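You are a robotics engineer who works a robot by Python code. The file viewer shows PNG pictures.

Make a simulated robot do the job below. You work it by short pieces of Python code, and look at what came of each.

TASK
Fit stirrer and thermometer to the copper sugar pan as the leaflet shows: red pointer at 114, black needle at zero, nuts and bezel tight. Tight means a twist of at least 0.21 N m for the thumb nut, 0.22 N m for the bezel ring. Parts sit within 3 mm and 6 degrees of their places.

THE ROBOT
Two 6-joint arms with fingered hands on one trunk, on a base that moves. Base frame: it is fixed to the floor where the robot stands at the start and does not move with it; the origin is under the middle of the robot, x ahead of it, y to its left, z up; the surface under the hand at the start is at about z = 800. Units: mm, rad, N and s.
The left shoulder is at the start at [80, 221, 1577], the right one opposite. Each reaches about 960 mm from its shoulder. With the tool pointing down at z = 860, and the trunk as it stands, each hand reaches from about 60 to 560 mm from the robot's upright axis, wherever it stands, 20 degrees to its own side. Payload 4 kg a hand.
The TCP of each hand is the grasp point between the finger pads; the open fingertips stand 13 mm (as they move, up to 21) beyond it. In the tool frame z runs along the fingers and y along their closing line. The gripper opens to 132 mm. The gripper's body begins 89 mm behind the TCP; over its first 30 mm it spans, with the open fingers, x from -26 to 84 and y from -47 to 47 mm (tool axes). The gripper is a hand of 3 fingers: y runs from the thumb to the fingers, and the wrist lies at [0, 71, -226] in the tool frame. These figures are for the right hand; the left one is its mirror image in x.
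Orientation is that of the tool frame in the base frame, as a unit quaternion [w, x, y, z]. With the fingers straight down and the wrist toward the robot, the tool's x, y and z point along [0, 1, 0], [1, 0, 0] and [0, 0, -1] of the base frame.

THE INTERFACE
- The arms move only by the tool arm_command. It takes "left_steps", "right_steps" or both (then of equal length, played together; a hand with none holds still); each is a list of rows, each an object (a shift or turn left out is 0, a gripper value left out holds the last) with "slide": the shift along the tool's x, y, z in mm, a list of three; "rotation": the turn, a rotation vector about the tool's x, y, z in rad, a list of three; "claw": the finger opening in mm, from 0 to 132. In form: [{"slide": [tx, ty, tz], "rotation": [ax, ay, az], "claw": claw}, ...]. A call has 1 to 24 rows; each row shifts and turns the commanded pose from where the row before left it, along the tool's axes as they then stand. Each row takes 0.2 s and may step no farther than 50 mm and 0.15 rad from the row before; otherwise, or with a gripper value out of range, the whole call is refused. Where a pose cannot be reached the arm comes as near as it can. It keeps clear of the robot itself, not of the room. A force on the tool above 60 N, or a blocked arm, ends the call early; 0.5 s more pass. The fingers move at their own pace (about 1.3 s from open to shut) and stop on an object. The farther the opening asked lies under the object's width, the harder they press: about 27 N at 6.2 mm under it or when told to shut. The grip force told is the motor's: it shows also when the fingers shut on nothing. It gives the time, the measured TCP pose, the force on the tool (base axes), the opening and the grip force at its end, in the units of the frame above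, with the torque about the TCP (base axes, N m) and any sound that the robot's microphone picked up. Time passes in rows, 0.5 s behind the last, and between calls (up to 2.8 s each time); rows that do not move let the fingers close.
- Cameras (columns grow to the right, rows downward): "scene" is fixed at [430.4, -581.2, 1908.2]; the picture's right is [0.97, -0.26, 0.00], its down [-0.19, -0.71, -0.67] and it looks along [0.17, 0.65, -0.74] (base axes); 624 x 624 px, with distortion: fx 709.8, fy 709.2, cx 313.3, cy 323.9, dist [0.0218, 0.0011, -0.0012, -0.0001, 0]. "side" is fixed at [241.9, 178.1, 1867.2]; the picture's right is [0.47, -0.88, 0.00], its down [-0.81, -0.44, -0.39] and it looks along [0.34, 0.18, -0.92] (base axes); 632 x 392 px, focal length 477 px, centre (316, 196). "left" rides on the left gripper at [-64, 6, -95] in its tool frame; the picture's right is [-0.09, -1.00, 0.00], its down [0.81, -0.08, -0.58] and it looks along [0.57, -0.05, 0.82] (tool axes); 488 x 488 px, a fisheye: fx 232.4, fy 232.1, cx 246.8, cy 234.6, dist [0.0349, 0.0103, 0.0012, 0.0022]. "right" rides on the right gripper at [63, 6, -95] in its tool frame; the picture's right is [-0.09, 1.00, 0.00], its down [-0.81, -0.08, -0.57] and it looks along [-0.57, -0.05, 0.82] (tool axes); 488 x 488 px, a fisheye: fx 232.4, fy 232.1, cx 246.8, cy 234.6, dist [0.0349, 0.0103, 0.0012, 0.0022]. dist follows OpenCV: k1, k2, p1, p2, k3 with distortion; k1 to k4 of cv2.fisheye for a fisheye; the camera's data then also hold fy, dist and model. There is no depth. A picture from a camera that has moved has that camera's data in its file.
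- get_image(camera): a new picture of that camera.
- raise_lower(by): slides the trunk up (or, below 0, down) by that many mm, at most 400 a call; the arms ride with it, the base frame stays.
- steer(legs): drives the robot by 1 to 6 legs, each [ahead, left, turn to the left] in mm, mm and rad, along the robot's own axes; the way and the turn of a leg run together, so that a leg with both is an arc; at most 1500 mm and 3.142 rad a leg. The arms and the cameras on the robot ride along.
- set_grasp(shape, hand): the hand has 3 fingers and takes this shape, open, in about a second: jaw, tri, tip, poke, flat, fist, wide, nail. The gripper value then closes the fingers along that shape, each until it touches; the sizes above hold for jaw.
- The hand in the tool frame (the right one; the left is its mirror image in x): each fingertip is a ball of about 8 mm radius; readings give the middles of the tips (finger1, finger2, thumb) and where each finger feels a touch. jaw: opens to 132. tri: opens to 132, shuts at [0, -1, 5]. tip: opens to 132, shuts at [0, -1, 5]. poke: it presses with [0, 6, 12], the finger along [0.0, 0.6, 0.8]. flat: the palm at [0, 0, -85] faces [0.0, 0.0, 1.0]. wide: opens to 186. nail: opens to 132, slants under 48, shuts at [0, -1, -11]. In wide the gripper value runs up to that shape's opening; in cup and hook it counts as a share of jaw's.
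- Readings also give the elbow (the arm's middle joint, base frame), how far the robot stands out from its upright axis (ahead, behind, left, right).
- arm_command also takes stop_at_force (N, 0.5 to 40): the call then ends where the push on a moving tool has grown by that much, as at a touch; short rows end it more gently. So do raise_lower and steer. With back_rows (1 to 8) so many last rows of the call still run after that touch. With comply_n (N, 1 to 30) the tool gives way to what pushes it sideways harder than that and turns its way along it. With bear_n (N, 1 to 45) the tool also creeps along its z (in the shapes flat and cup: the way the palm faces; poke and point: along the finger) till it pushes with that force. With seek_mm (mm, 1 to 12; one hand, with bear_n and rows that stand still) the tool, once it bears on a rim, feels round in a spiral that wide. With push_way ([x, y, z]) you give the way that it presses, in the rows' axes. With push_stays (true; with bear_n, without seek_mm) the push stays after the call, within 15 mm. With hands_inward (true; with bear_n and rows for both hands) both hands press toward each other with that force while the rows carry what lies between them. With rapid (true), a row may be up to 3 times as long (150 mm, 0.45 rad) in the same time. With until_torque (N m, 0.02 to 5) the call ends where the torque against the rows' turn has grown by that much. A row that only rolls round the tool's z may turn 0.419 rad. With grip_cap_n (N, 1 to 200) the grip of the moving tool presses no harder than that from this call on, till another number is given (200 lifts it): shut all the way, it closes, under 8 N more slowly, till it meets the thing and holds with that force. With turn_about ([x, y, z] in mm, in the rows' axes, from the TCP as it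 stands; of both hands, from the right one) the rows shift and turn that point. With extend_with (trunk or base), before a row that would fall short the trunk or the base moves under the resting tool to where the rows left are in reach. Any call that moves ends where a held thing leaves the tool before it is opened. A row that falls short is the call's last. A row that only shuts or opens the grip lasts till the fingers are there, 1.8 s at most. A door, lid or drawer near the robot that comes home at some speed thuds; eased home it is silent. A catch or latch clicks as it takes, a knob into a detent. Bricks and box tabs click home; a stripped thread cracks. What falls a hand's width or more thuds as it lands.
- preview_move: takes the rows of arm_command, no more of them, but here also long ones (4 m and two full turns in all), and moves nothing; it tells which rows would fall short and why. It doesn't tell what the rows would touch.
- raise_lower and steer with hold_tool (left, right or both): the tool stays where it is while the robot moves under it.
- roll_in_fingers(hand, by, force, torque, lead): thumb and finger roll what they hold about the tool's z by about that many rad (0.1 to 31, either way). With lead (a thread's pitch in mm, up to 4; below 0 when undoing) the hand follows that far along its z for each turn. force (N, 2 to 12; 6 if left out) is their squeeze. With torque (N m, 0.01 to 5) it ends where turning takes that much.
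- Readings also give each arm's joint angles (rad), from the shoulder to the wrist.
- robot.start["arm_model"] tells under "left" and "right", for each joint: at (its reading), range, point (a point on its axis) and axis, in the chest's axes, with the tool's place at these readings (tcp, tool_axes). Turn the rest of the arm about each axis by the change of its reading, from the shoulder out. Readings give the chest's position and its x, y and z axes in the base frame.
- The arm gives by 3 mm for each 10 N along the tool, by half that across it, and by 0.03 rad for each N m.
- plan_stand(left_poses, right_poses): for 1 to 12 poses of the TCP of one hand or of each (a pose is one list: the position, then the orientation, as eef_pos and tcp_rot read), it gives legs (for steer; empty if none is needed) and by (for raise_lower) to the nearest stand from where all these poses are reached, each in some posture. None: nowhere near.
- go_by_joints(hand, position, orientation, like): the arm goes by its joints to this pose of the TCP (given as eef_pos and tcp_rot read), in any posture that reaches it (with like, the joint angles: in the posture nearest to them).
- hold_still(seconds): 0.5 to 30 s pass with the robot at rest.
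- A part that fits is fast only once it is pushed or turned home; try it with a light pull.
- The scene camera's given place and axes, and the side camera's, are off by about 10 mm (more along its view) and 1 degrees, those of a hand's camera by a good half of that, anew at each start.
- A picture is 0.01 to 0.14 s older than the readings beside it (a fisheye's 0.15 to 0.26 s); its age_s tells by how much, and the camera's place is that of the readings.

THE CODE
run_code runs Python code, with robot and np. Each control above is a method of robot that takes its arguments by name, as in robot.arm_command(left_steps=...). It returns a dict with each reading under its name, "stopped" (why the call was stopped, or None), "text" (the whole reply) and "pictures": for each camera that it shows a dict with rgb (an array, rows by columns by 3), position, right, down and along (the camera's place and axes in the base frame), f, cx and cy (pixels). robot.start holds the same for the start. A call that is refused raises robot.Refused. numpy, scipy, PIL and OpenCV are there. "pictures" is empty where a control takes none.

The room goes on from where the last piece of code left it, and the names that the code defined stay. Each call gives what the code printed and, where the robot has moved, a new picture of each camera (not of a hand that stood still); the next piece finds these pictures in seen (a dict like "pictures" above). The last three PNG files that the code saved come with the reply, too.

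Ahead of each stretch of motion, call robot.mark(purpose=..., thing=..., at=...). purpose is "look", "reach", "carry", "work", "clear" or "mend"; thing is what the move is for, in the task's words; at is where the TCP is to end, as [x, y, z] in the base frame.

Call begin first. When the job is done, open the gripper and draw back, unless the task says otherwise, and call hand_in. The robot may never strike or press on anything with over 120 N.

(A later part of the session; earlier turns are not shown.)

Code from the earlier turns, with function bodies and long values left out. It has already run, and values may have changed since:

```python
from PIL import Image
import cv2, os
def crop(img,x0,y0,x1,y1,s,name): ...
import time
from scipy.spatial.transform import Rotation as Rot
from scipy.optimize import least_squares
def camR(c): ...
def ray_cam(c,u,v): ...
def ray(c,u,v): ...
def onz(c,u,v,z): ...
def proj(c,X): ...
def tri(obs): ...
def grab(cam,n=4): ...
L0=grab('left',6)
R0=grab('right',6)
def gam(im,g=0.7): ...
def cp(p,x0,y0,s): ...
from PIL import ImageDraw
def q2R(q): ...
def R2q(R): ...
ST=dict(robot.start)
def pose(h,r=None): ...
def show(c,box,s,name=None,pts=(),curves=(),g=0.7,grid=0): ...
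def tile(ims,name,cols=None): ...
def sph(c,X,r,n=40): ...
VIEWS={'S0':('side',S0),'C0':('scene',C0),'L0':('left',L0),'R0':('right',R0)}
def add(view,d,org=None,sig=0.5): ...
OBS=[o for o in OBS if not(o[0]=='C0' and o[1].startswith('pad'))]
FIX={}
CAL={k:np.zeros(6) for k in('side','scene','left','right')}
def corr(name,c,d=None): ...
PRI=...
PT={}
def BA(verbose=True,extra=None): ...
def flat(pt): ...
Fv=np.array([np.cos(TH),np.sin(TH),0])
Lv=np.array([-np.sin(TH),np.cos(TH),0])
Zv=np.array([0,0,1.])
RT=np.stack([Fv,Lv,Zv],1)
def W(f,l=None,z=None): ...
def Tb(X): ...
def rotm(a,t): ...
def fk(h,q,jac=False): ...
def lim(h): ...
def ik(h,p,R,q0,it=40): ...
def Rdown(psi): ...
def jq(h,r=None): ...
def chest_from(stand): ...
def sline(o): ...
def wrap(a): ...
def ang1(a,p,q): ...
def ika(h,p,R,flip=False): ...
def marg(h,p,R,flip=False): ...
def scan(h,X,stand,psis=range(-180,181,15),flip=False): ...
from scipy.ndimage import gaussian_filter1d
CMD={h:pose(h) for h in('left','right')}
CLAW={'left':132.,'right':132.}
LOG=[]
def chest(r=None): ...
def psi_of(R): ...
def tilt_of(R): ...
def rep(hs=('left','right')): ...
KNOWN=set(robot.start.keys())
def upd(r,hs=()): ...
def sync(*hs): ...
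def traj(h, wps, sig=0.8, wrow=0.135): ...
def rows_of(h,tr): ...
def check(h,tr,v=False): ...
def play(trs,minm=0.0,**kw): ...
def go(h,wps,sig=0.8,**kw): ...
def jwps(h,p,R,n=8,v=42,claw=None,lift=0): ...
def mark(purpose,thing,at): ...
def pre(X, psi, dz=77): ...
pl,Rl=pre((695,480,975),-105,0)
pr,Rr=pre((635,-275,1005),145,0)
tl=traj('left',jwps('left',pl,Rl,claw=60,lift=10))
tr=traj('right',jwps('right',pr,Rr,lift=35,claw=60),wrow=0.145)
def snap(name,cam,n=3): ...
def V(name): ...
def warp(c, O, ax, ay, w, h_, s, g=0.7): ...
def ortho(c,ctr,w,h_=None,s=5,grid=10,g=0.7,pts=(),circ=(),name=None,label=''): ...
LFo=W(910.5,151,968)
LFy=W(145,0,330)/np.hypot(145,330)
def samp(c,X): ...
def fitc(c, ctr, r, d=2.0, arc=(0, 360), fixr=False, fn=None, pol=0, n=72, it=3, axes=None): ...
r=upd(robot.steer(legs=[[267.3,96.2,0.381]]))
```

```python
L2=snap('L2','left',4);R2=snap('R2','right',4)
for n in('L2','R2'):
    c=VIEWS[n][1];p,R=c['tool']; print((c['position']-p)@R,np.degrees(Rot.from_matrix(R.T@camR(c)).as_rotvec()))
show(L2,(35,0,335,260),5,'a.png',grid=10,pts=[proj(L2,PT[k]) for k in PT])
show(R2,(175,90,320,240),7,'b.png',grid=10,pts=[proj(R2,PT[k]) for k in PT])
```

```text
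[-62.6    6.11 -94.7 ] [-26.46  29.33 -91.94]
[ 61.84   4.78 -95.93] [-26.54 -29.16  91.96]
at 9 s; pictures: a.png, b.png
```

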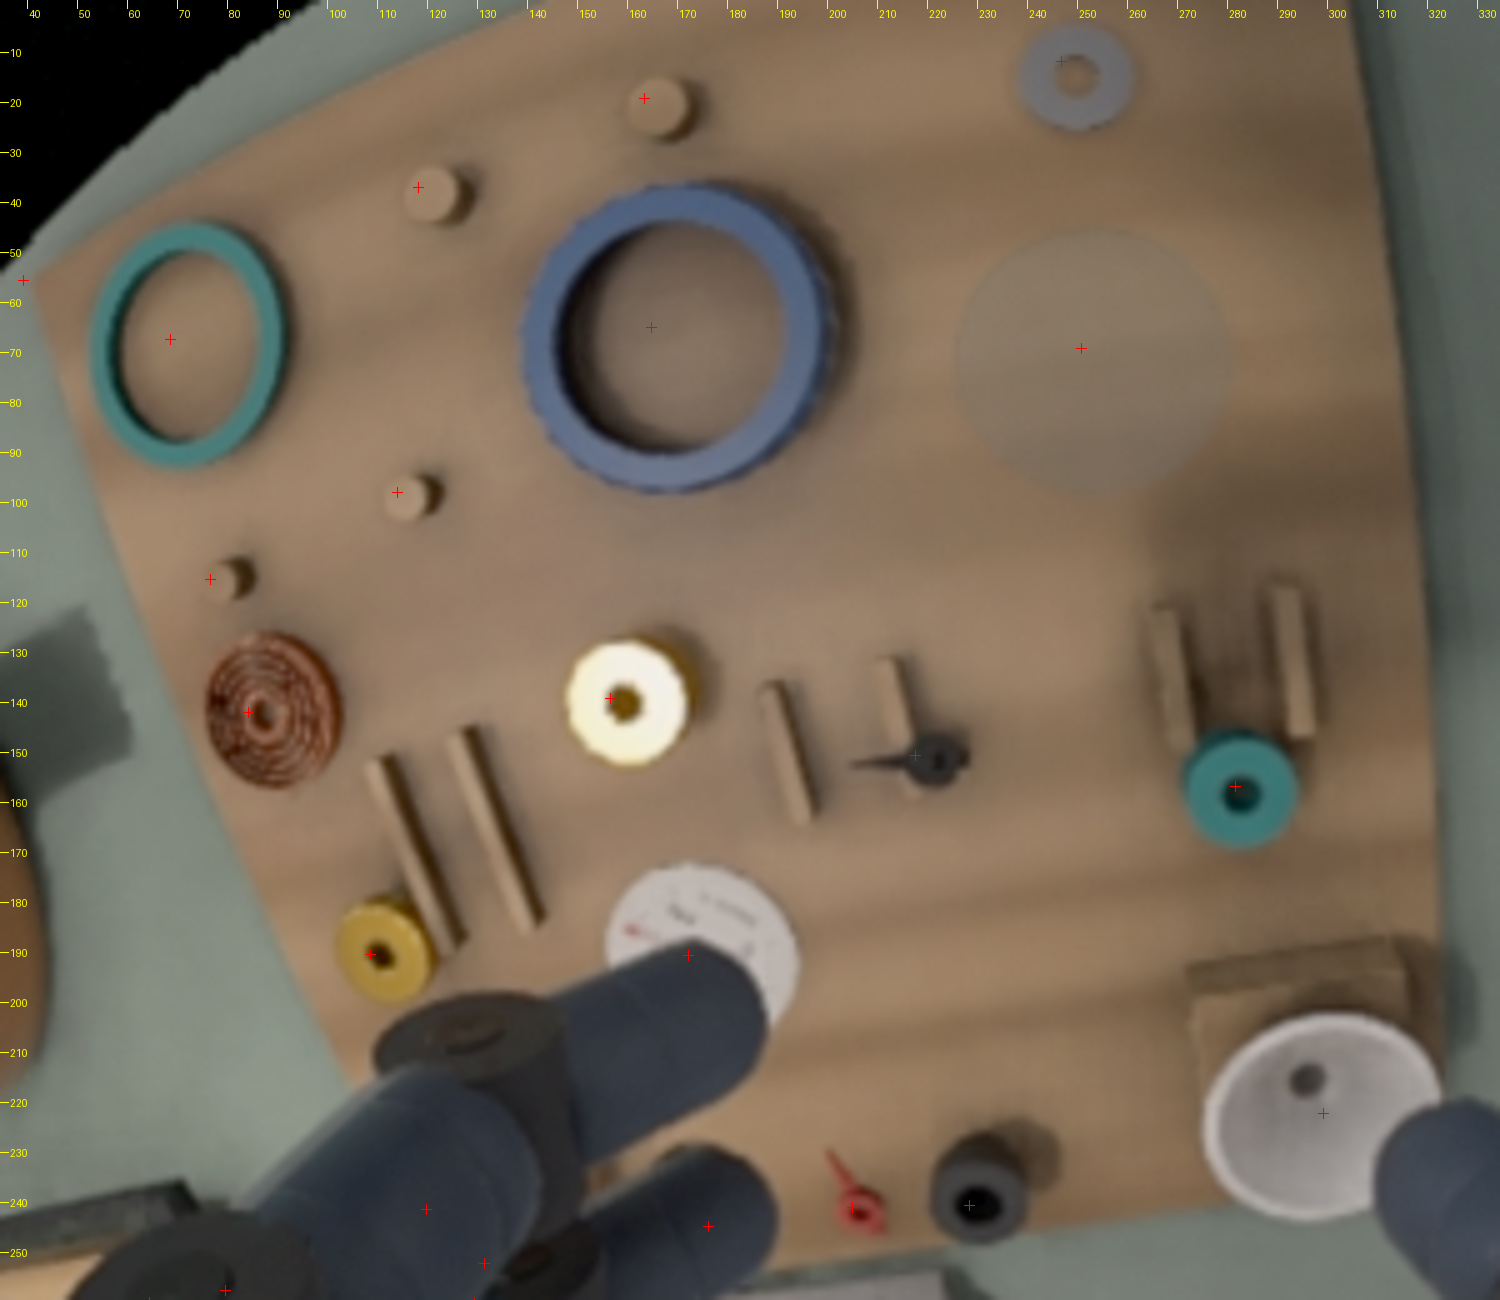

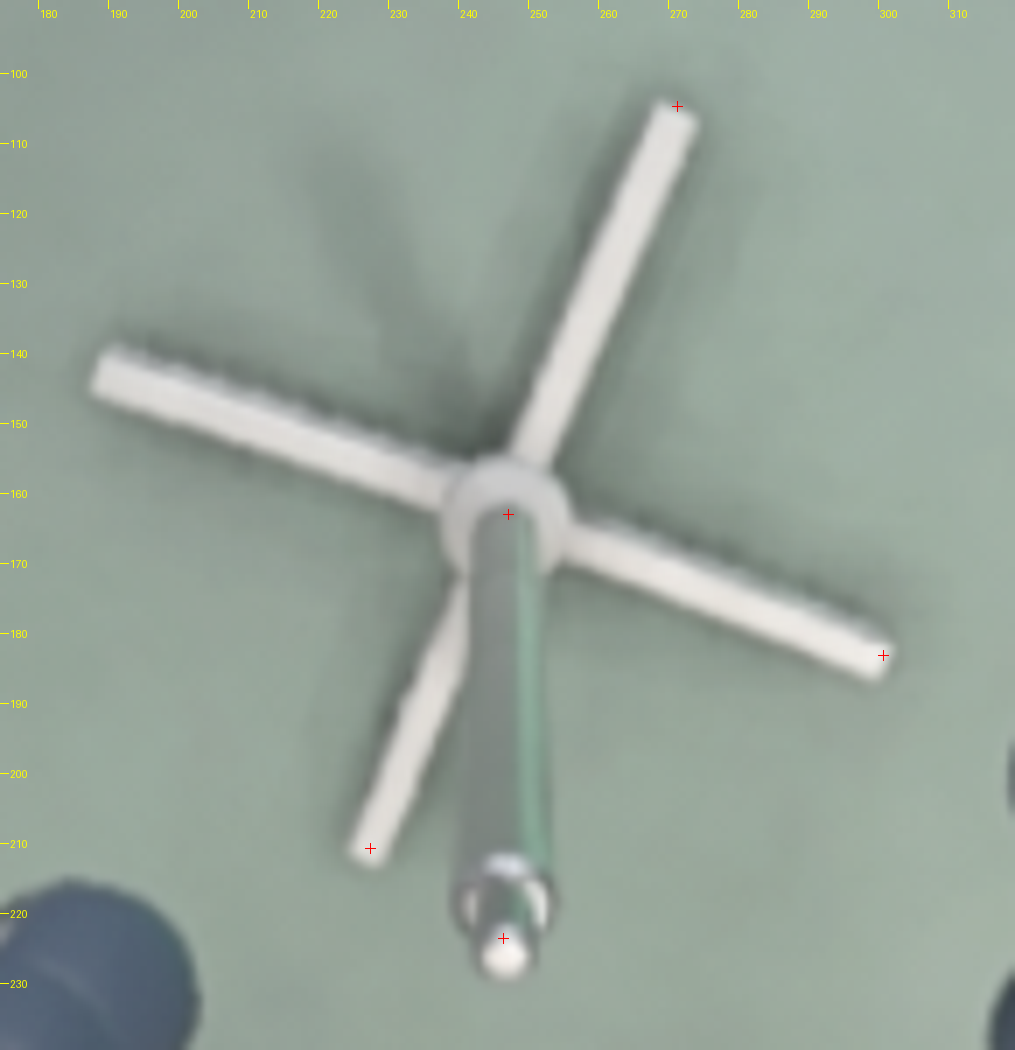

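```python
MNT={'left':(np.array([-63.3,5.6,-95.2]),Rot.from_rotvec(np.radians([-26.53,29.15,-92.0])).as_matrix()),'right':(np.array([63.3,5.6,-95.2]),Rot.from_rotvec(np.radians([-26.53,-29.15,92.0])).as_matrix())}
def mount(c):
    p,R=c['tool']; t,M=MNT[c['cam']]; c['position']=p+R@t; c['right'],c['down'],c['along']=(R@M).T
L0['tool']=pose('left',robot.start);L0['cam']='left';R0['tool']=pose('right',robot.start);R0['cam']='right'
for n,(cam,c) in VIEWS.items():
    if cam in MNT: mount(c)
def snap(name,cam,n=3):
    c=grab(cam,n); c['cam']=cam
    if cam in MNT: c['tool']=pose(cam); c['tips']=np.array(ST[cam+'_fingertips']); c['q']=jq(cam); c['cmd']=CMD[cam]; mount(c)
    VIEWS[name]=(cam,c); return corr(cam,c)
add('L2',dict(gask=(71,68.5),coil=(86.3,142.6),n1=(110.4,190.6),n2=(159,140),bez=(168.3,67),w2=(249.6,14.6),red=(206.2,241.8),bush=(230,240.5),spB=(282.6,158.3),glass=(253.3,71.4),black=(221.6,151.8),fun=(299,222.8),trayFR=(41,56),p1=(78,116),p2=(115.4,99.2),p3=(120.2,38.2),p4=(165.6,20.8)),sig=0.5)
add('R2',dict(padC=(271.5,105.3),padA=(301,184.2),padB=(226.6,212.3),hub=(246.6,163.8),shaft=(246.5,225.8)),sig=0.6)
PRE={'L0','R0','L1','R1'}; DV={}; ODO=np.zeros(3)
def vcorr(v,cal,dv,odo):
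    cam,c=VIEWS[v]; c=corr(cam,c,cal[cam])
    if cam in MNT:
        p=c['tool'][0]; Rr=Rot.from_rotvec(dv[3:]).as_matrix(); pos=p+dv[:3]+Rr@(c['position']-p); R=Rr@camR(c)
        if v in PRE:
            Rz=rotm(Zv,odo[2]); o=W(620,200,0); pos=o+Rz@(pos-o)+np.r_[odo[:2],0]; R=Rz@R
        c['position']=pos; c['right'],c['down'],c['along']=R.T
    return c
def V(v): return vcorr(v,CAL,DV.get(v,np.zeros(6)),ODO)
TOBS=[] # (view, point in tool frame, u, v, sigma)
for o in OBS:
    if o[1] in FIX and o[0] in('L0','R0'):
        p,R=VIEWS[o[0]][1]['tool']; TOBS.append((o[0],(FIX[o[1]]-p)@R,o[2],o[3],3.))
OBS=[o for o in OBS if not(o[1] in FIX and o[0] in('L0','R0'))]
from scipy.sparse import lil_matrix
def BA(verbose=True,extra=None,sv=(0.4,0.0015)):
    global ODO
    names=sorted({o[1] for o in OBS if o[1] not in FIX}); names=[n for n in names if len({o[0] for o in OBS if o[1]==n})>1]
    cams=list(CAL); ob=[o for o in OBS if o[1] in FIX or o[1] in names]
    byv={v:[o for o in ob if o[0]==v] for v in VIEWS}; byv={v:l for v,l in byv.items() if l}; hv=[v for v in byv if VIEWS[v][0] in MNT]
    x0=[CAL[k] for k in cams]+[ODO]+[DV.get(v,np.zeros(6)) for v in hv]; n0=27+6*len(hv)
    for n in names: x0.append(PT[n] if n in PT else tri([(V(o[0]),o[2],o[3]) for o in OBS if o[1]==n])[0])
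    def un(x): return {k:x[6*i:6*i+6] for i,k in enumerate(cams)},x[24:27],{v:x[27+6*i:33+6*i] for i,v in enumerate(hv)},{**FIX,**{n:x[n0+3*i:n0+3+3*i] for i,n in enumerate(names)}}
    arr={v:(np.array([o[2:4] for o in l]),np.array([[o[4]] for o in l])) for v,l in byv.items()}
    def f(x):
        cal,odo,dv,pt=un(x); r=[cal[k]/PRI[k] for k in cams]+[odo/[4,4,.008]]+[dv[v]/np.repeat(sv,3) for v in hv]
        for v,l in byv.items():
            c=vcorr(v,cal,dv.get(v),odo); r.append(((proj(c,np.array([pt[o[1]] for o in l]))-arr[v][0])/arr[v][1]).ravel())
        for v,X,u,w,s in TOBS:
            cam,c=VIEWS[v]; p,R=c['tool']; r.append((proj(corr(cam,c,cal[cam]),p+R@X)-[u,w])/s)
        if extra: r.append(extra(pt))
        return np.concatenate(r)
    s=least_squares(f,np.concatenate(x0),loss='soft_l1',f_scale=2,x_scale='jac',max_nfev=15); cal,odo,dv,pt=un(s.x)
    for k in cams: CAL[k]=cal[k].copy()
    ODO=odo.copy(); DV.update({v:dv[v].copy() for v in hv}); PT.update({n:pt[n].copy() for n in names})
    if verbose:
        sd=np.sqrt(np.diag(np.linalg.inv(s.jac.T@s.jac)))
        for i,k in enumerate(cams):
            if k in MNT: print(k,CAL[k][:3],np.degrees(CAL[k][3:]),'sd',sd[6*i:6*i+3],np.degrees(sd[6*i+3:6*i+6]))
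        print('odo',ODO[:2],np.degrees(ODO[2]),'cost',round(s.cost,1),len(s.fun)-len(s.x))
        for v in hv[-6:]: print(' dv',v,Tb(DV[v][:3]),np.degrees(Tb(DV[v][3:])))
        for o in ob:
            e=proj(V(o[0]),pt[o[1]])-np.array(o[2:4])
            if np.linalg.norm(e)>2.5*o[4]: print('res',o[:2],e)
t=time.time(); BA(extra=flat); print(time.time()-t)
print({k:Tb(v).round(1).tolist() for k,v in PT.items()})
```

```text
left [-1.14 -2.74  4.49] [ 0.05 -0.09  0.36] sd [0.64 0.96 1.09] [0.21 0.13 0.11]
right [-5.95 -0.49 -0.03] [-0.24 -0.17 -0.32] sd [1.39 1.11 1.58] [0.26 0.3  0.27]
odo [0.62 1.97] 0.007491465356103185 cost 41.7 197
 dv L0 [-0.07 -0.01 -0.04] [-0.    0.01 -0.02]
 dv R0 [-0.   -0.09  0.  ] [-0.01  0.   -0.  ]
 dv L1 [0.08 0.12 0.01] [ 0.01 -0.01  0.01]
 dv L2 [-0.04 -0.23  0.  ] [-0.02 -0.    0.01]
 dv R2 [ 0.09 -0.02 -0.06] [-0.01 -0.    0.01]
res ('C0', 'tabFL') [-1.4  -3.56]
7.677422523498535
{'bez': [590.2, 418.8, 821.0], 'black': [690.9, 449.9, 816.9], 'brL': [793.5, 182.7, 824.0], 'brP': [793.3, 142.7, 824.2], 'brR': [789.4, -65.9, 824.0], 'bush': [799.2, 436.3, 830.5], 'case': [947.7, -303.8, 916.1], 'coil': [635.6, 292.5, 816.1], 'crH': [937.3, -188.6, 810.1], 'crK': [974.9, -198.0, 822.5], 'dial': [727.3, 380.8, 810.9], 'fun': [777.9, 521.8, 846.1], 'gask': [545.8, 304.4, 812.9], 'glass': [613.6, 498.8, 809.0], 'hub': [650.4, -262.2, 814.8], 'leafR': [840.4, -107.6, 803.0], 'n1': [702.1, 302.7, 822.5], 'n2': [660.8, 388.4, 822.9], 'p1': [602.0, 295.3, 816.2], 'p2': [602.2, 350.6, 816.0], 'p3': [541.8, 375.7, 816.4], 'p4': [541.9, 426.1, 816.0], 'padA': [613.2, -192.1, 809.1], 'padB': [720.6, -224.4, 808.3], 'padC': [580.4, -299.3, 808.3], 'plug': [777.1, 315.5, 855.2], 'red': [807.8, 399.9, 812.0], 'shaft': [650.1, -261.1, 958.0], 'spA':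 [778.0, 279.6, 823.2], 'spB': [708.1, 513.7, 822.6], 'stFL': [922.1, -256.8, 799.8], 'stFR': [902.1, -331.9, 801.7], 'studL': [618.8, 201.8, 922.8], 'tabBR': [1036.5, -422.5, 798.1], 'tabFL': [470.1, 617.1, 796.9], 'tabFR': [469.5, -420.9, 798.0], 'trayBR': [826.5, 261.3, 805.6], 'trayFL': [508.0, 559.9, 805.5], 'trayFR': [508.4, 261.1, 805.6], 'w1': [807.4, 357.0, 810.6], 'w2': [555.0, 505.7, 810.5], 'brC': [790.8, 58.5, 825.3], 'brF': [789.4, -4.8, 825.6], 'brT': [792.1, 121.6, 825.1], 'lugL': [617.6, 202.3, 877.8], 'lugLa': [598.8, 223.4, 873.8], 'lugLb': [637.4, 223.9, 875.6], 'lugR': [616.6, -47.4, 878.9], 'lugRa': [598.7, -68.2, 877.6], 'lugRb': [636.4, -67.5, 877.1], 'studR': [617.2, -46.3, 924.1]}
at 9 s; pictures: none, as the robot has not moved
```

```python
L2=V('L2');R2=V('R2');L1=V('L1')
for k,r0 in dict(spB=12,n2=13,n1=13,w2=11,bez=31,gask=27,coil=18,glass=26,fun=25,bush=12).items():
    c,r,e,ok=fitc(L2,Tb(PT[k]),r0,2.5); print(k,c,'r %.2f e %.2f ok %.2f'%(r,e,ok))
for k,r0 in dict(spB=4,n2=4,w2=4.3,bez=23,gask=22,bush=5.5).items():
    c,r,e,ok=fitc(L2,Tb(PT[k]),r0,2); print(' in',k,c,'r %.2f e %.2f ok %.2f'%(r,e,ok))
print('shaft',fitc(R2,(650.1,-261.1,946),5,1.5),fitc(R2,(650.1,-261.1,958),2.5,1.))
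ortho(L2,(690,410,814),310,290,4.5,name='a.png',grid=20)
```

```text
spB [708.23 514.1  822.58] r 12.11 e 0.26 ok 1.00
n2 [661.13 389.29 822.94] r 13.54 e 0.22 ok 1.00
n1 [701.93 303.47 822.53] r 13.44 e 0.35 ok 1.00
w2 [555.13 505.89 810.51] r 10.98 e 0.21 ok 1.00
bez [590.06 418.15 820.97] r 30.78 e 0.27 ok 1.00
gask [546.38 304.34 812.91] r 27.96 e 0.31 ok 1.00
coil [637.   293.3  816.12] r 17.64 e 0.25 ok 1.00
glass [614.1  498.67 809.02] r 28.04 e 0.29 ok 1.00
fun [777.64 522.59 846.13] r 26.29 e 0.27 ok 1.00
bush [798.6  436.77 830.53] r 12.77 e 0.24 ok 1.00
 in spB [708.4  513.85 822.58] r 3.91 e 0.23 ok 1.00
 in n2 [660.83 388.53 822.94] r 3.44 e 0.21 ok 1.00
 in w2 [555.07 505.97 810.51] r 4.43 e 0.17 ok 1.00
 in bez [590.57 418.83 820.97] r 23.61 e 0.15 ok 1.00
 in gask [546.41 304.39 812.91] r 22.34 e 0.21 ok 1.00
 in bush [799.31 436.39 830.53] r 5.16 e 0.21 ok 1.00
shaft (array([ 649.63, -261.39,  946.  ]), np.float64(4.4695805572773395), 0.2290752179280463, np.float64(1.0)) (array([ 649.94, -260.87,  958.  ]), np.float64(2.3300045866068833), 0.1937791657689062, np.float64(1.0))
at 9 s; pictures: a.png
```

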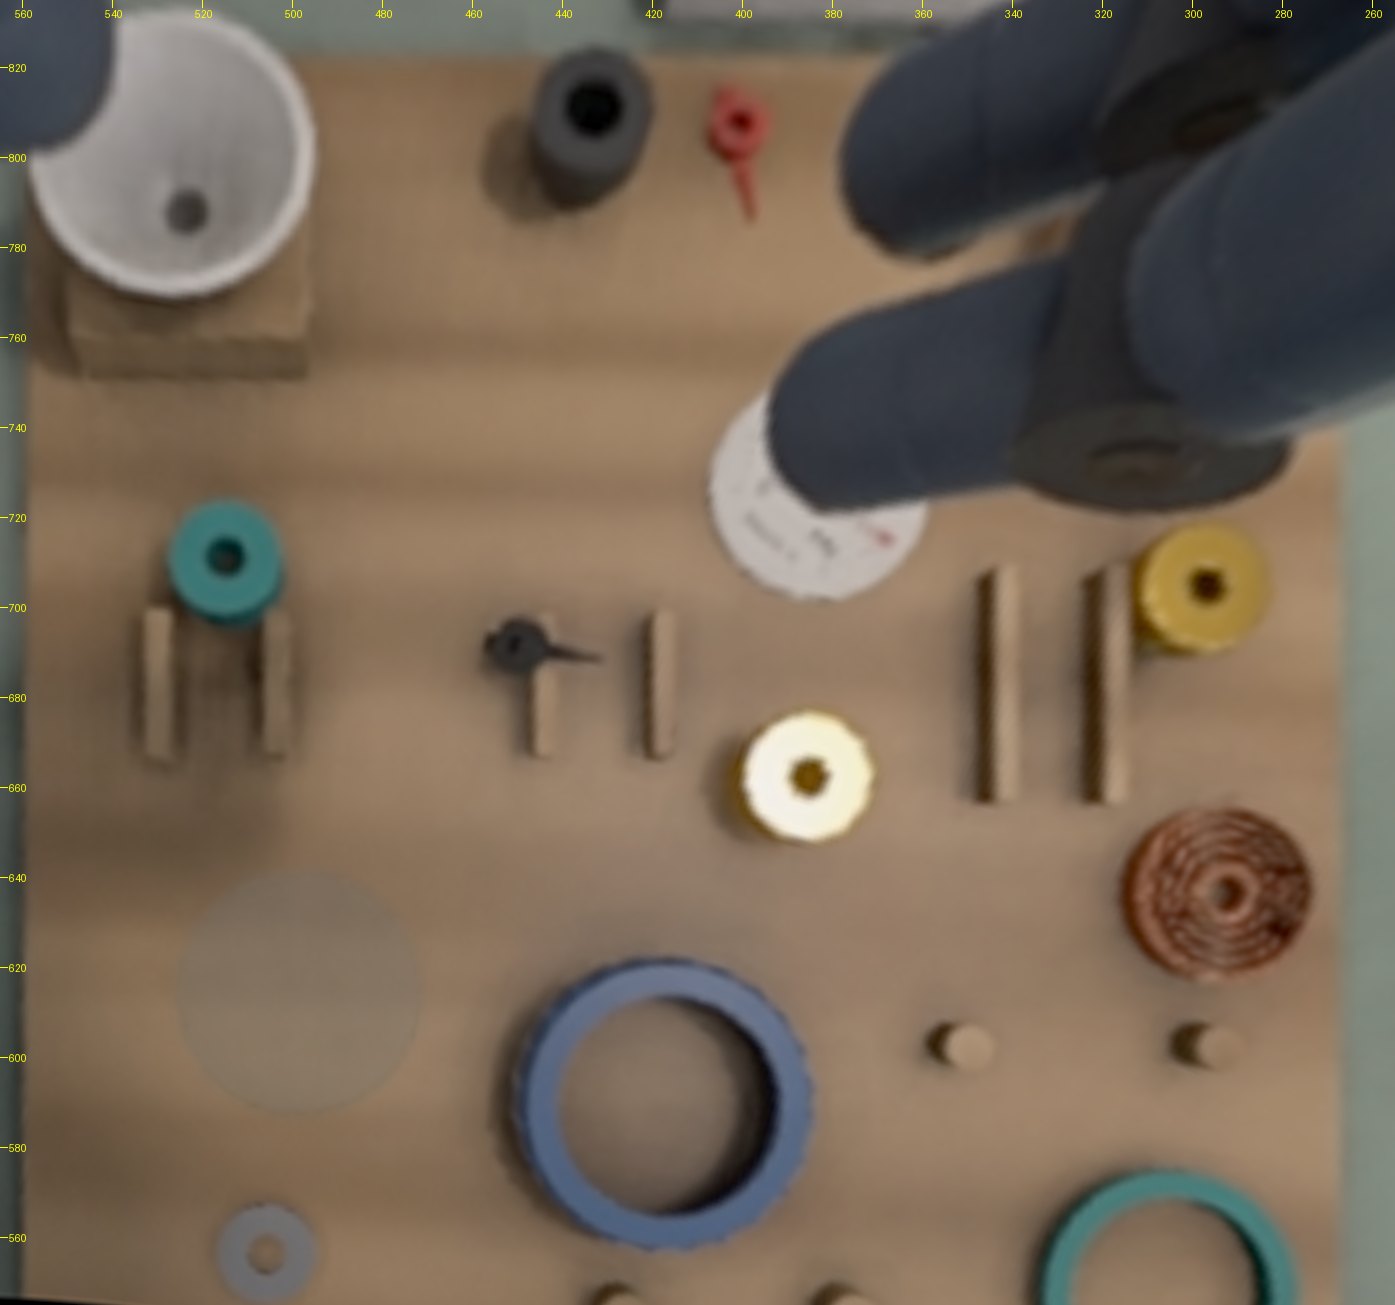

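```python
def at(X,psi,yoff=0,xoff=0):
    R=Rdown(psi); return W(X)-R[:,1]*yoff-R[:,0]*xoff,R
pl,Rl=at((711.3,513.9,850),-75,1.5); pr,Rr=at((650,-261.1,980),145,2.5)
mark('reach','spacer',pl)
r=play({'left':traj('left',[(pl+Zv*25,Rl,35,46),(pl,Rl,20,44)]),'right':traj('right',[(pr,Rr,8,24)])})
print(ST['left_fingertips'],ST['right_fingertips'],ST['chest position'])
L3=snap('L3','left');R3=snap('R3','right')
a=show(L3,(130,60,370,330),3.5,grid=20,pts=[proj(L3,PT[k]) for k in PT]); b=show(R3,(170,100,340,330),4,grid=20,pts=[proj(R3,PT[k]) for k in PT]); tile([a,b],'a.png')
print(fitc(L3,(708.3,513.9,822.6),12,2.5),fitc(L3,(708.3,513.9,822.6),4,2))
```

```text
extra {"left joints allow a turn about the tool's z of": [1.047, -4.887], "right joints allow a turn about the tool's z of": [1.571, -0.175]}
left T [710.3 513.3 852.3] psi -75.2 tilt 0.1 d_cmd [-0.6 -2.1  2.3] 0.2 deg F [-0.6 -0.1  0.6] Tq [-0.01  0.01  0.  ] gap 44.8 grip 0.1
right T [ 651.7 -262.6  981.9] psi 145.1 tilt 0.1 d_cmd [-0.4 -0.1  1.9] 0.1 deg F [0.  0.1 0.2] Tq [-0.01  0.01  0.01] gap 21.6 grip 0.1
[[-12.0, 30.7, 4.6], [12.0, 30.8, 5.2], [0.0, -30.4, 3.7]] [[11.2, 18.1, 4.7], [-12.6, 19.2, 5.2], [0.1, -19.7, 4.2]] [240.6, 143.7, 1575.8]
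(array([707.97, 511.44, 822.6 ]), np.float64(12.415688687761921), 0.18026771490932386, np.float64(1.0)) (array([708.04, 511.38, 822.6 ]), np.float64(4.3958779212345895), 0.09226794183528668, np.float64(1.0))
at 11 s; pictures: scene, right, left, side, a.png
```

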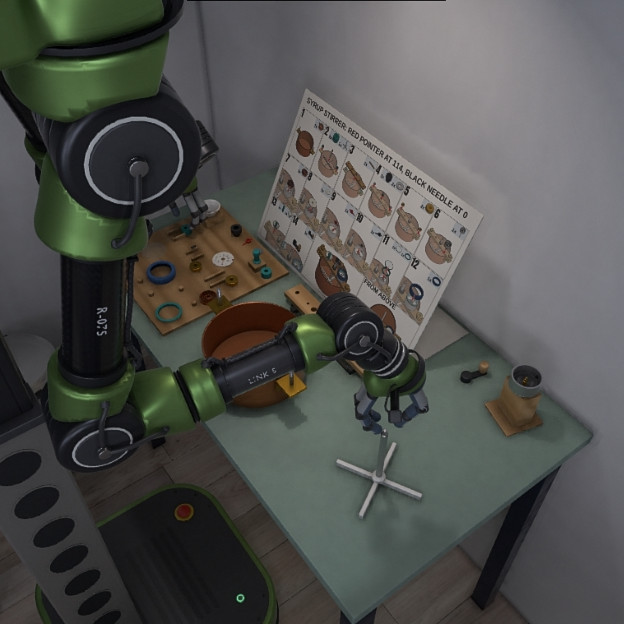

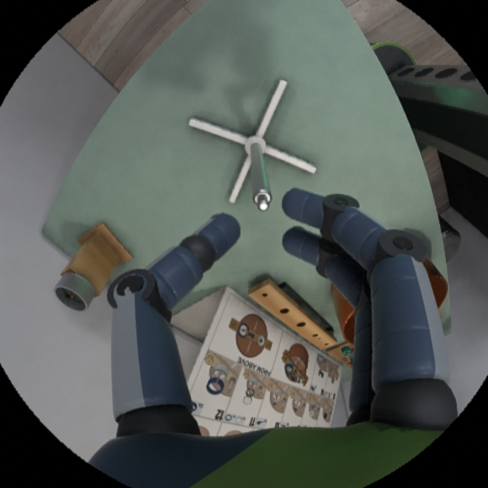

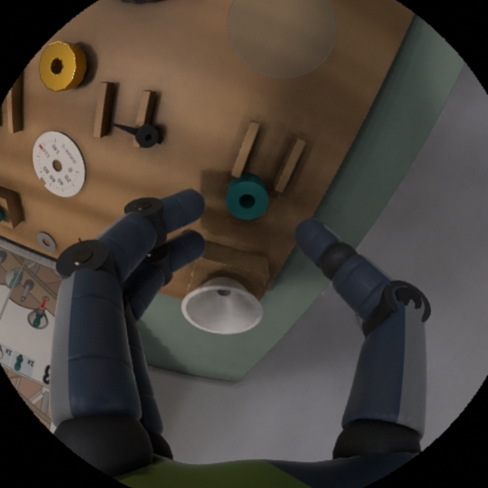

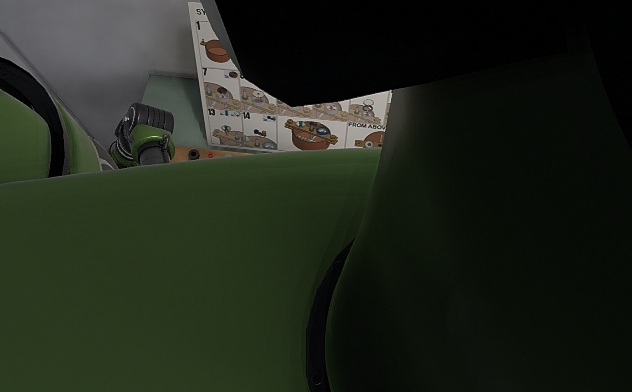

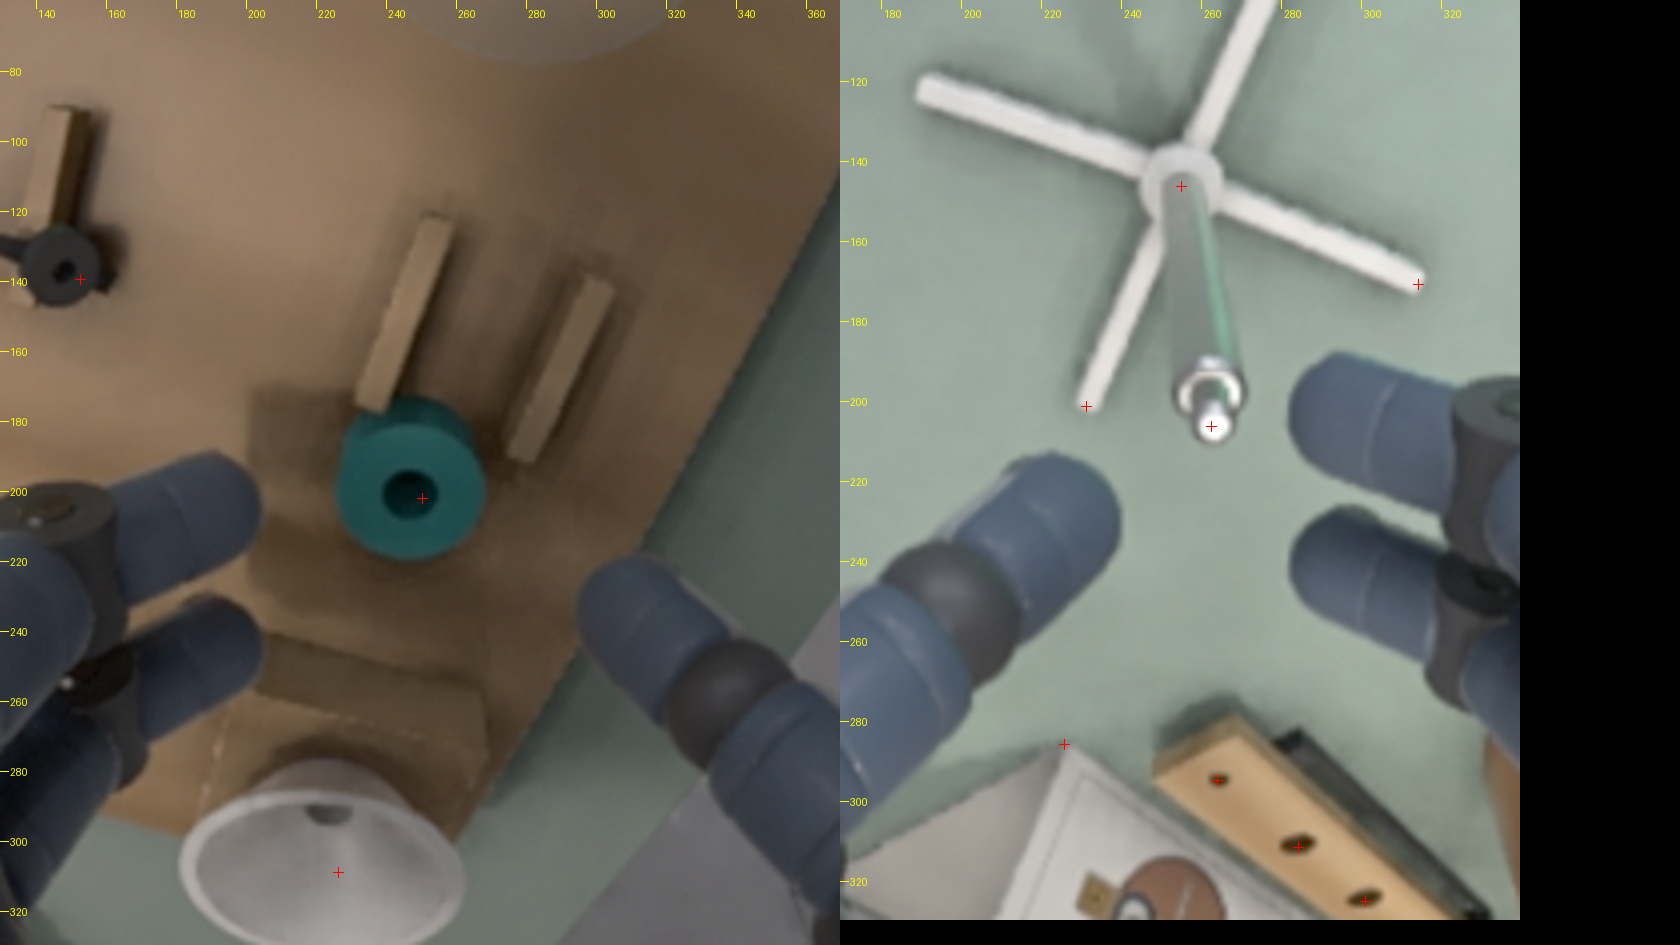

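```python
r=upd(robot.hold_still(seconds=0.5)); rep()
for h in('left','right'):
    c=robot.get_image(camera=h)['pictures'][h]; p,R=pose(h); print((c['position']-p)@R, Tb(c['position']-VIEWS['L3' if h=='left' else 'R3'][1]['position']))
    pc,Rc=chest(); a,B=fk(h,jq(h)); print(' fk',Tb(pc+Rc@a-p))
for r in LOG[:]:
    pc,Rc=chest(r); print([Tb(pc+Rc@fk(h,jq(h,r))[0]-pose(h,r)[0]) for h in('left','right')],r['chest position'])
```

```text
extra {'left_mean force': [0.1, -0.35, 0.07], 'right_mean force': [0.09, 0.08, 0.11]}
left T [710.2 513.1 852.4] psi -75.2 tilt 0.1 d_cmd [-0.7 -2.2  2.4] 0.2 deg F [-1.2 -0.7 -0.5] Tq [-0.02 -0.02  0.  ] gap 44.8 grip 0.1
right T [ 651.6 -262.7  981.9] psi 145.1 tilt 0.1 d_cmd [-0.4 -0.2  1.9] 0.1 deg F [0.4 0.7 0.8] Tq [-0.   -0.03  0.01] gap 22.3 grip 0.0
[-61.72   5.3  -94.51] [ 1.38  0.51 -0.58]
 fk [-2.31  0.05  1.4 ]
[ 62.47   5.56 -94.93] [ 0.47  0.56 -0.27]
 fk [-2.69 -1.15  0.16]
[array([-2.16, -0.85,  2.04]), array([-1.94, -0.75,  1.49])] [5.0, 2.7, 1576.7]
[array([-2.84, -1.16,  3.24]), array([-3.22, -1.38,  0.47])] [2.1, -0.1, 1576.7]
[array([-1.89, -3.07,  3.36]), array([-0.85, -1.4 ,  0.98])] [242.9, 145.1, 1576.7]
[array([-2.11, -0.04,  1.48]), array([-2.97, -0.98,  0.02])] [240.6, 143.7, 1575.8]
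[array([-2.31,  0.05,  1.4 ]), array([-2.69, -1.15,  0.16])] [240.5, 143.6, 1575.8]
at 12 s; pictures: scene, side
```

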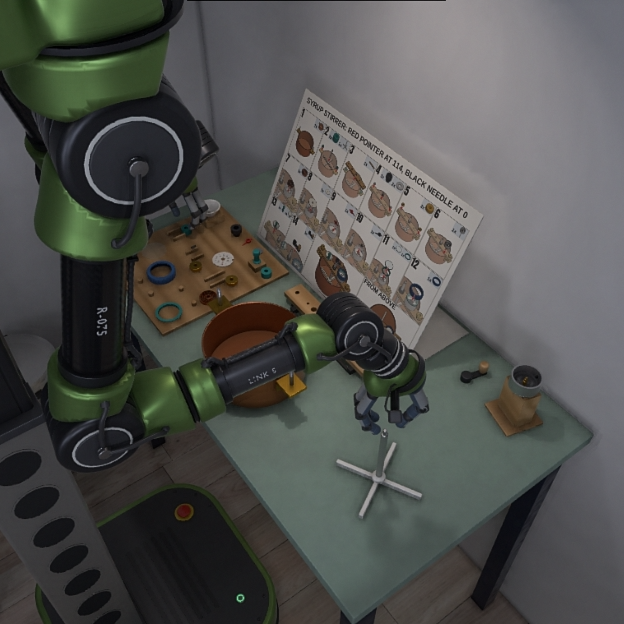

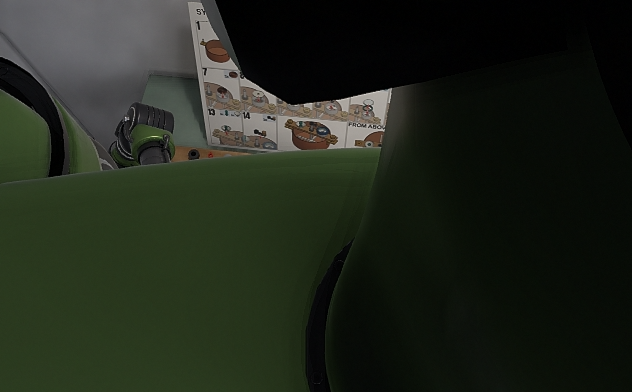

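```python
VIEWS['L3'][1]['tool']=pose('left'); mount(VIEWS['L3'][1]); L3=V('L3')
def obsc(v,name,ctr,r,d=2.,sig=0.4,**kw):
    c=V(v); X,r,e,ok=fitc(c,ctr,r,d,**kw); uv=proj(c,W(X)); 
    OBS[:]=[o for o in OBS if not(o[0]==v and o[1]==name)]; OBS.append((v,name,uv[0],uv[1],sig)); print(v,name,X,'r %.2f e %.2f ok %.2f'%(r,e,ok)); return X,r
for k,r0 in dict(spB=4.2,n2=3.6,glass=28,fun=26.3,dial=24,w1=11).items():
    X=Tb(PT[k])+[0,-2,0]; obsc('L3',k,X,r0,2.5,sig=0.6 if k in('fun','w1','glass') else 0.4)
for k,r0 in dict(spB=4.2,n2=3.6,glass=28,fun=26.3,w2=11,bez=23.6,gask=22.3,bush=5.2,n1=3.6).items(): obsc('L2',k,Tb(PT[k]),r0,2.)
add('L3',dict(black=(147.5,137)),sig=0.5)
add('L3',dict(ra=(249.5,120.8),rb=(258.5,122.5),rc=(231.3,175),rd=(239,177.6),re=(274.3,189.8),rf=(282,191.7),rg=(296.3,137.5),rh=(305,141.3)),sig=0.7)
add('L2',dict(ra=(264.8,121),rb=(270,120.5),rc=(268.3,150),re=(292,147.5),rf=(297,146.8),rg=(289,117),rh=(294.5,116.3)),sig=0.7)
add('R3',dict(padA=(314.6,169.8),padB=(231.3,201.8),hub=(254.7,146),shaft=(263,205.8),brR=(264,294),brF=(284,310.6),brC=(300.6,324)),sig=0.5)
BA(extra=flat,sv=(1.0,0.002))
print({k:Tb(v).round(1).tolist() for k,v in PT.items() if k in('spB','n2','glass','fun','dial','black','w1','w2','ra','rb','rc','re','rf','rg','rh','shaft','trayFR')})
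show(V('L3'),(20,20,200,270),5,'a.png',grid=20,pts=[proj(V('L3'),PT[k]) for k in PT])
```

```text
L3 spB [708.05 511.22 822.58] r 4.42 e 0.07 ok 1.00
L3 n2 [659.52 383.96 822.94] r 4.19 e 0.12 ok 1.00
L3 glass [611.24 495.72 809.02] r 28.50 e 0.11 ok 0.69
L3 fun [781.26 519.64 846.13] r 27.33 e 0.37 ok 1.00
L3 dial [727.08 376.55 810.89] r 24.94 e 0.13 ok 1.00
L3 w1 [806.21 355.96 810.59] r 8.86 e 0.41 ok 1.00
L2 spB [708.4  513.85 822.58] r 3.91 e 0.23 ok 1.00
L2 n2 [660.84 388.52 822.94] r 3.45 e 0.22 ok 1.00
L2 glass [614.26 498.64 809.02] r 28.09 e 0.26 ok 1.00
L2 fun [779.36 521.8  846.13] r 27.90 e 0.19 ok 1.00
L2 w2 [555.02 505.87 810.51] r 11.04 e 0.17 ok 1.00
L2 bez [590.57 418.83 820.97] r 23.61 e 0.15 ok 1.00
L2 gask [546.41 304.39 812.91] r 22.34 e 0.21 ok 1.00
L2 bush [799.37 436.41 830.53] r 5.14 e 0.24 ok 1.00
L2 n1 [702.22 303.29 822.53] r 3.51 e 0.22 ok 1.00
left [-1.05 -2.9   4.51] [-0.02 -0.18  0.31] sd [0.77 0.91 1.18] [0.2  0.15 0.13]
right [-6.75 -0.74 -1.43] [-0.35 -0.03 -0.29] sd [1.24 1.01 1.34] [0.2  0.24 0.21]
odo [0.87 0.49] 0.01596908338126503 cost 52.5 232
 dv R0 [-0.15 -0.25 -0.03] [-0.    0.01  0.01]
 dv L1 [0.3  0.62 0.53] [ 0.06 -0.02  0.  ]
 dv L2 [-0.97 -1.87  0.24] [-0.03  0.01  0.02]
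 dv R2 [ 0.1  -0.03 -0.26] [-0.02 -0.01  0.02]
 dv L3 [ 0.56  0.83 -0.96] [-0.02 -0.06 -0.03]
 dv R3 [0.19 0.03 0.16] [ 0.03  0.   -0.02]
res ('C0', 'tabFL') [-1.22 -3.6 ]
{'black': [690.1, 448.0, 818.4], 'dial': [726.4, 379.1, 812.3], 'fun': [776.8, 519.3, 848.9], 'glass': [613.0, 496.4, 810.8], 'n2': [659.9, 386.8, 824.3], 'shaft': [649.7, -261.9, 959.2], 'spB': [707.3, 511.5, 824.1], 'trayFR': [508.1, 259.9, 807.0], 'w1': [807.2, 356.0, 810.4], 'w2': [554.5, 503.8, 811.1], 'ra': [671.0, 500.6, 776.6], 'rb': [669.1, 505.8, 787.4], 'rc': [694.9, 498.3, 826.0], 're': [695.8, 523.2, 824.5], 'rf': [697.3, 529.3, 819.3], 'rg': [665.7, 525.0, 815.1], 'rh': [666.1, 531.4, 811.5]}
at 12 s; pictures: a.png
```

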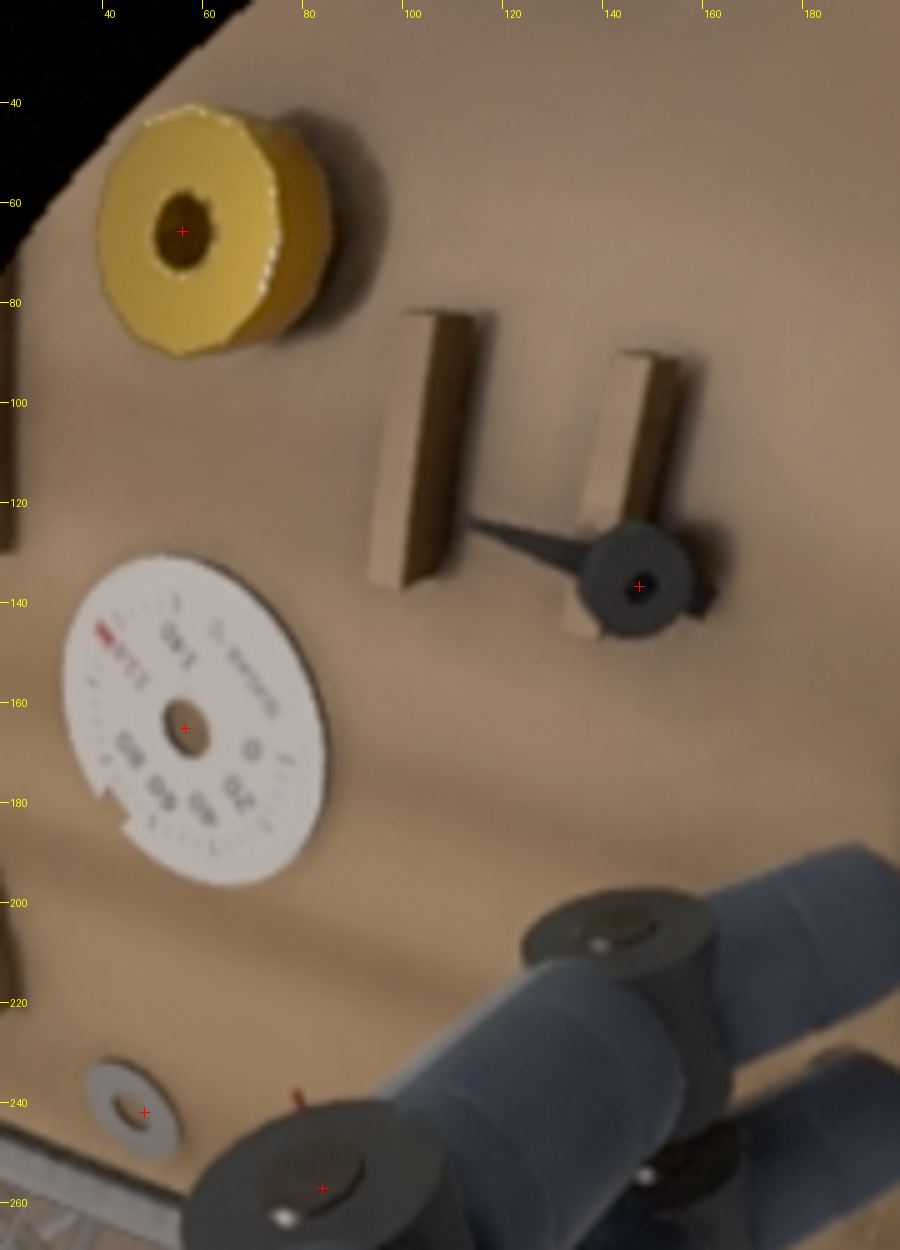

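```python
def rel(h,d,R=None): return CMD[h][0]+W(d),(CMD[h][1] if R is None else R)
def grip(h,c,**kw):
    r=upd(robot.arm_command(**{h+'_steps':[{'claw':c}]},**kw)); CLAW[h]=c; rep((h,)); print(ST[h+'_fingertips']); return r
def tcp_of(v): return VIEWS[v][1]['tool'][0]+DV.get(v,np.zeros(6))[:3]
d=Tb(PT['spB']-tcp_of('L3'))+[3.6,1.45,0.5]; print(d)
p,R=rel('left',d); mark('reach','spacer',p)
go('left',[(p,R,12)],sig=0.6)
r=grip('left',0,grip_cap_n=10); print(r['text'])
```

```text
[  0.16  -0.97 -26.79]
extra {"left joints allow a turn about the tool's z of": [1.047, -1.396]}
left T [711.7 511.  823.8] psi -75.2 tilt 0.1 d_cmd [ 0.6 -3.4  0.6] 0.2 deg F [ 0.3 -0.   0.5] Tq [ 0.    0.01 -0.01] gap 44.8 grip 0.0
extra {'left_mean force': [0.23, -0.06, 0.08], 'left_touch': [None, [5.4, 7.5, 5.6], [-2.5, -10.5, 3.9]], 'right_mean force': [-0.01, 0.01, 0.2], "left joints allow a turn about the tool's z of": [1.047, -1.396]}
left T [711.2 511.1 824. ] psi -75.2 tilt 0.1 d_cmd [ 0.2 -3.3  0.8] 0.2 deg F [-0.9 -0.5 -0.2] Tq [-0.01  0.    0.02] gap 16.4 grip 0.2
[[-11.3, 18.9, 4.7], [11.3, 10.2, 4.6], [0.2, -18.8, 4.0]]
clock: 14.9
left_eef_pos: [468.0, 740.3, 824.0]
left_tcp_rot: [0.0, 0.949, 0.316, 0.001]
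left_wrist_force: [-0.7, -0.8, -0.2]
left_mean force: [0.23, -0.06, 0.08]
left_wrist_torque: [-0.01, 0.0, 0.02]
left_finger_gap: 16.4
left_grip_force: 0.2
left_shape: tip
left_fingertips: [[-11.3, 18.9, 4.7], [11.3, 10.2, 4.6], [0.2, -18.8, 4.0]]
left_touch: [-, [5.4, 7.5, 5.6], [-2.5, -10.5, 3.9]]
left_joint angles: [0.463, 0.192, 0.0, 0.991, -0.761, -1.154, -1.452]
left_elbow: [306.5, 458.5, 1213.1]
right_eef_pos: [702.6, 0.6, 981.9]
right_tcp_rot: [0.0, -0.623, 0.782, -0.001]
right_wrist_force: [0.7, -1.2, 0.1]
right_mean force: [-0.01, 0.01, 0.2]
right_wrist_torque: [0.0, -0.01, 0.04]
right_finger_gap: 22.3
right_grip_force: 0.1
right_shape: jaw
right_fingertips: [[11.6, 20.1, 5.9], [-12.1, 19.7, 6.6], [0.0, -21.3, 4.5]]
right_joint angles: [0.169, -0.374, 0.0, 2.039, -0.318, -1.033, -2.637]
right_elbow: [298.9, -51.7, 1213.8]
left joints allow a turn about the tool's z of: [1.047, -1.396]
trunk travel left (down, up): [-829.0, 11.0]
robot x, y, heading: [240.6, 142.5, 0.369]
stands out: [498.0, 290.0, 535.0, 377.0]
chest position: [240.6, 143.7, 1575.8]
chest axes: [[0.9305, 0.3663, -0.0014], [-0.3663, 0.9305, -0.0004], [0.0012, 0.0009, 1.0]]
at 15 s; pictures: scene, left, side
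```

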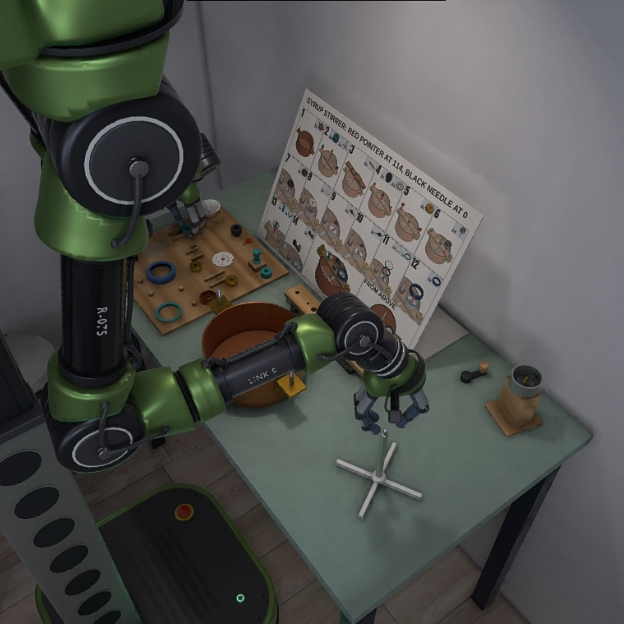

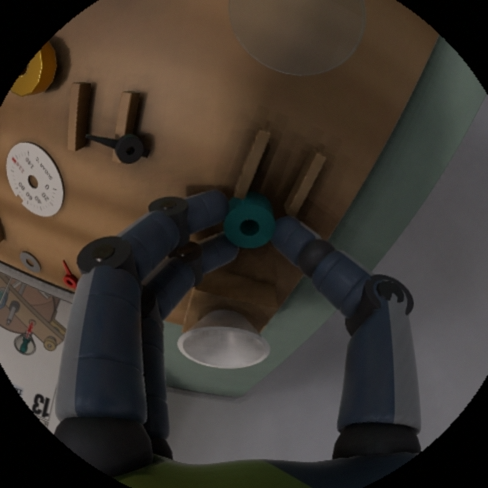

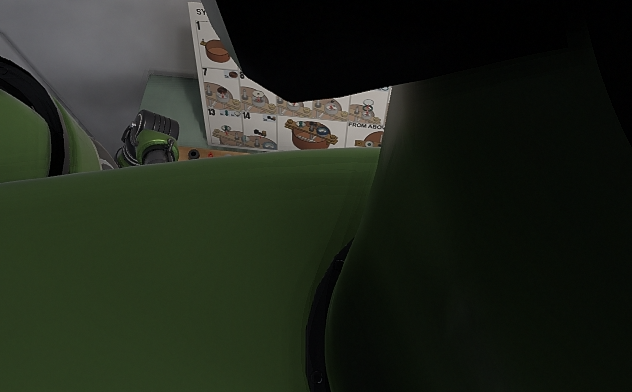

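```python
KNOWN|={'left_mean force','right_mean force',"left joints allow a turn about the tool's z of","right joints allow a turn about the tool's z of"}
r=upd(robot.hold_still(seconds=0.5)); rep(('left',)); print(ST['left_fingertips'])
L4=snap('L4','left'); p,R=pose('left')
show(L4,(170,150,340,290),6,'a.png',grid=20,curves=[sph(L4,p+R@np.array(t),8) for t in ST['left_fingertips']],g=0.55)
X,r,e,ok=fitc(L4,Tb(p)+[-3,0,0],4.4,3); print(X,r,e,(W(X)-p)@R)
```

```text
extra {'left_touch': [[-10.9, 10.6, 4.9], [5.5, 5.5, 4.2], [-1.8, -8.5, 2.8]]}
left T [711.3 511.3 823.9] psi -75.2 tilt 0.1 d_cmd [ 0.2 -3.1  0.7] 0.2 deg F [-0.2  1.1  0.6] Tq [ 0.02 -0.02 -0.02] gap 16.0 grip 6.0
[[-12.1, 18.1, 5.0], [11.8, 8.4, 4.8], [0.3, -15.8, 2.9]]
[706.67 509.97 823.9 ] 4.38785630234036 0.07398424614894022 [-4.82  0.06 -0.01]
at 15 s; pictures: scene, side, a.png
```

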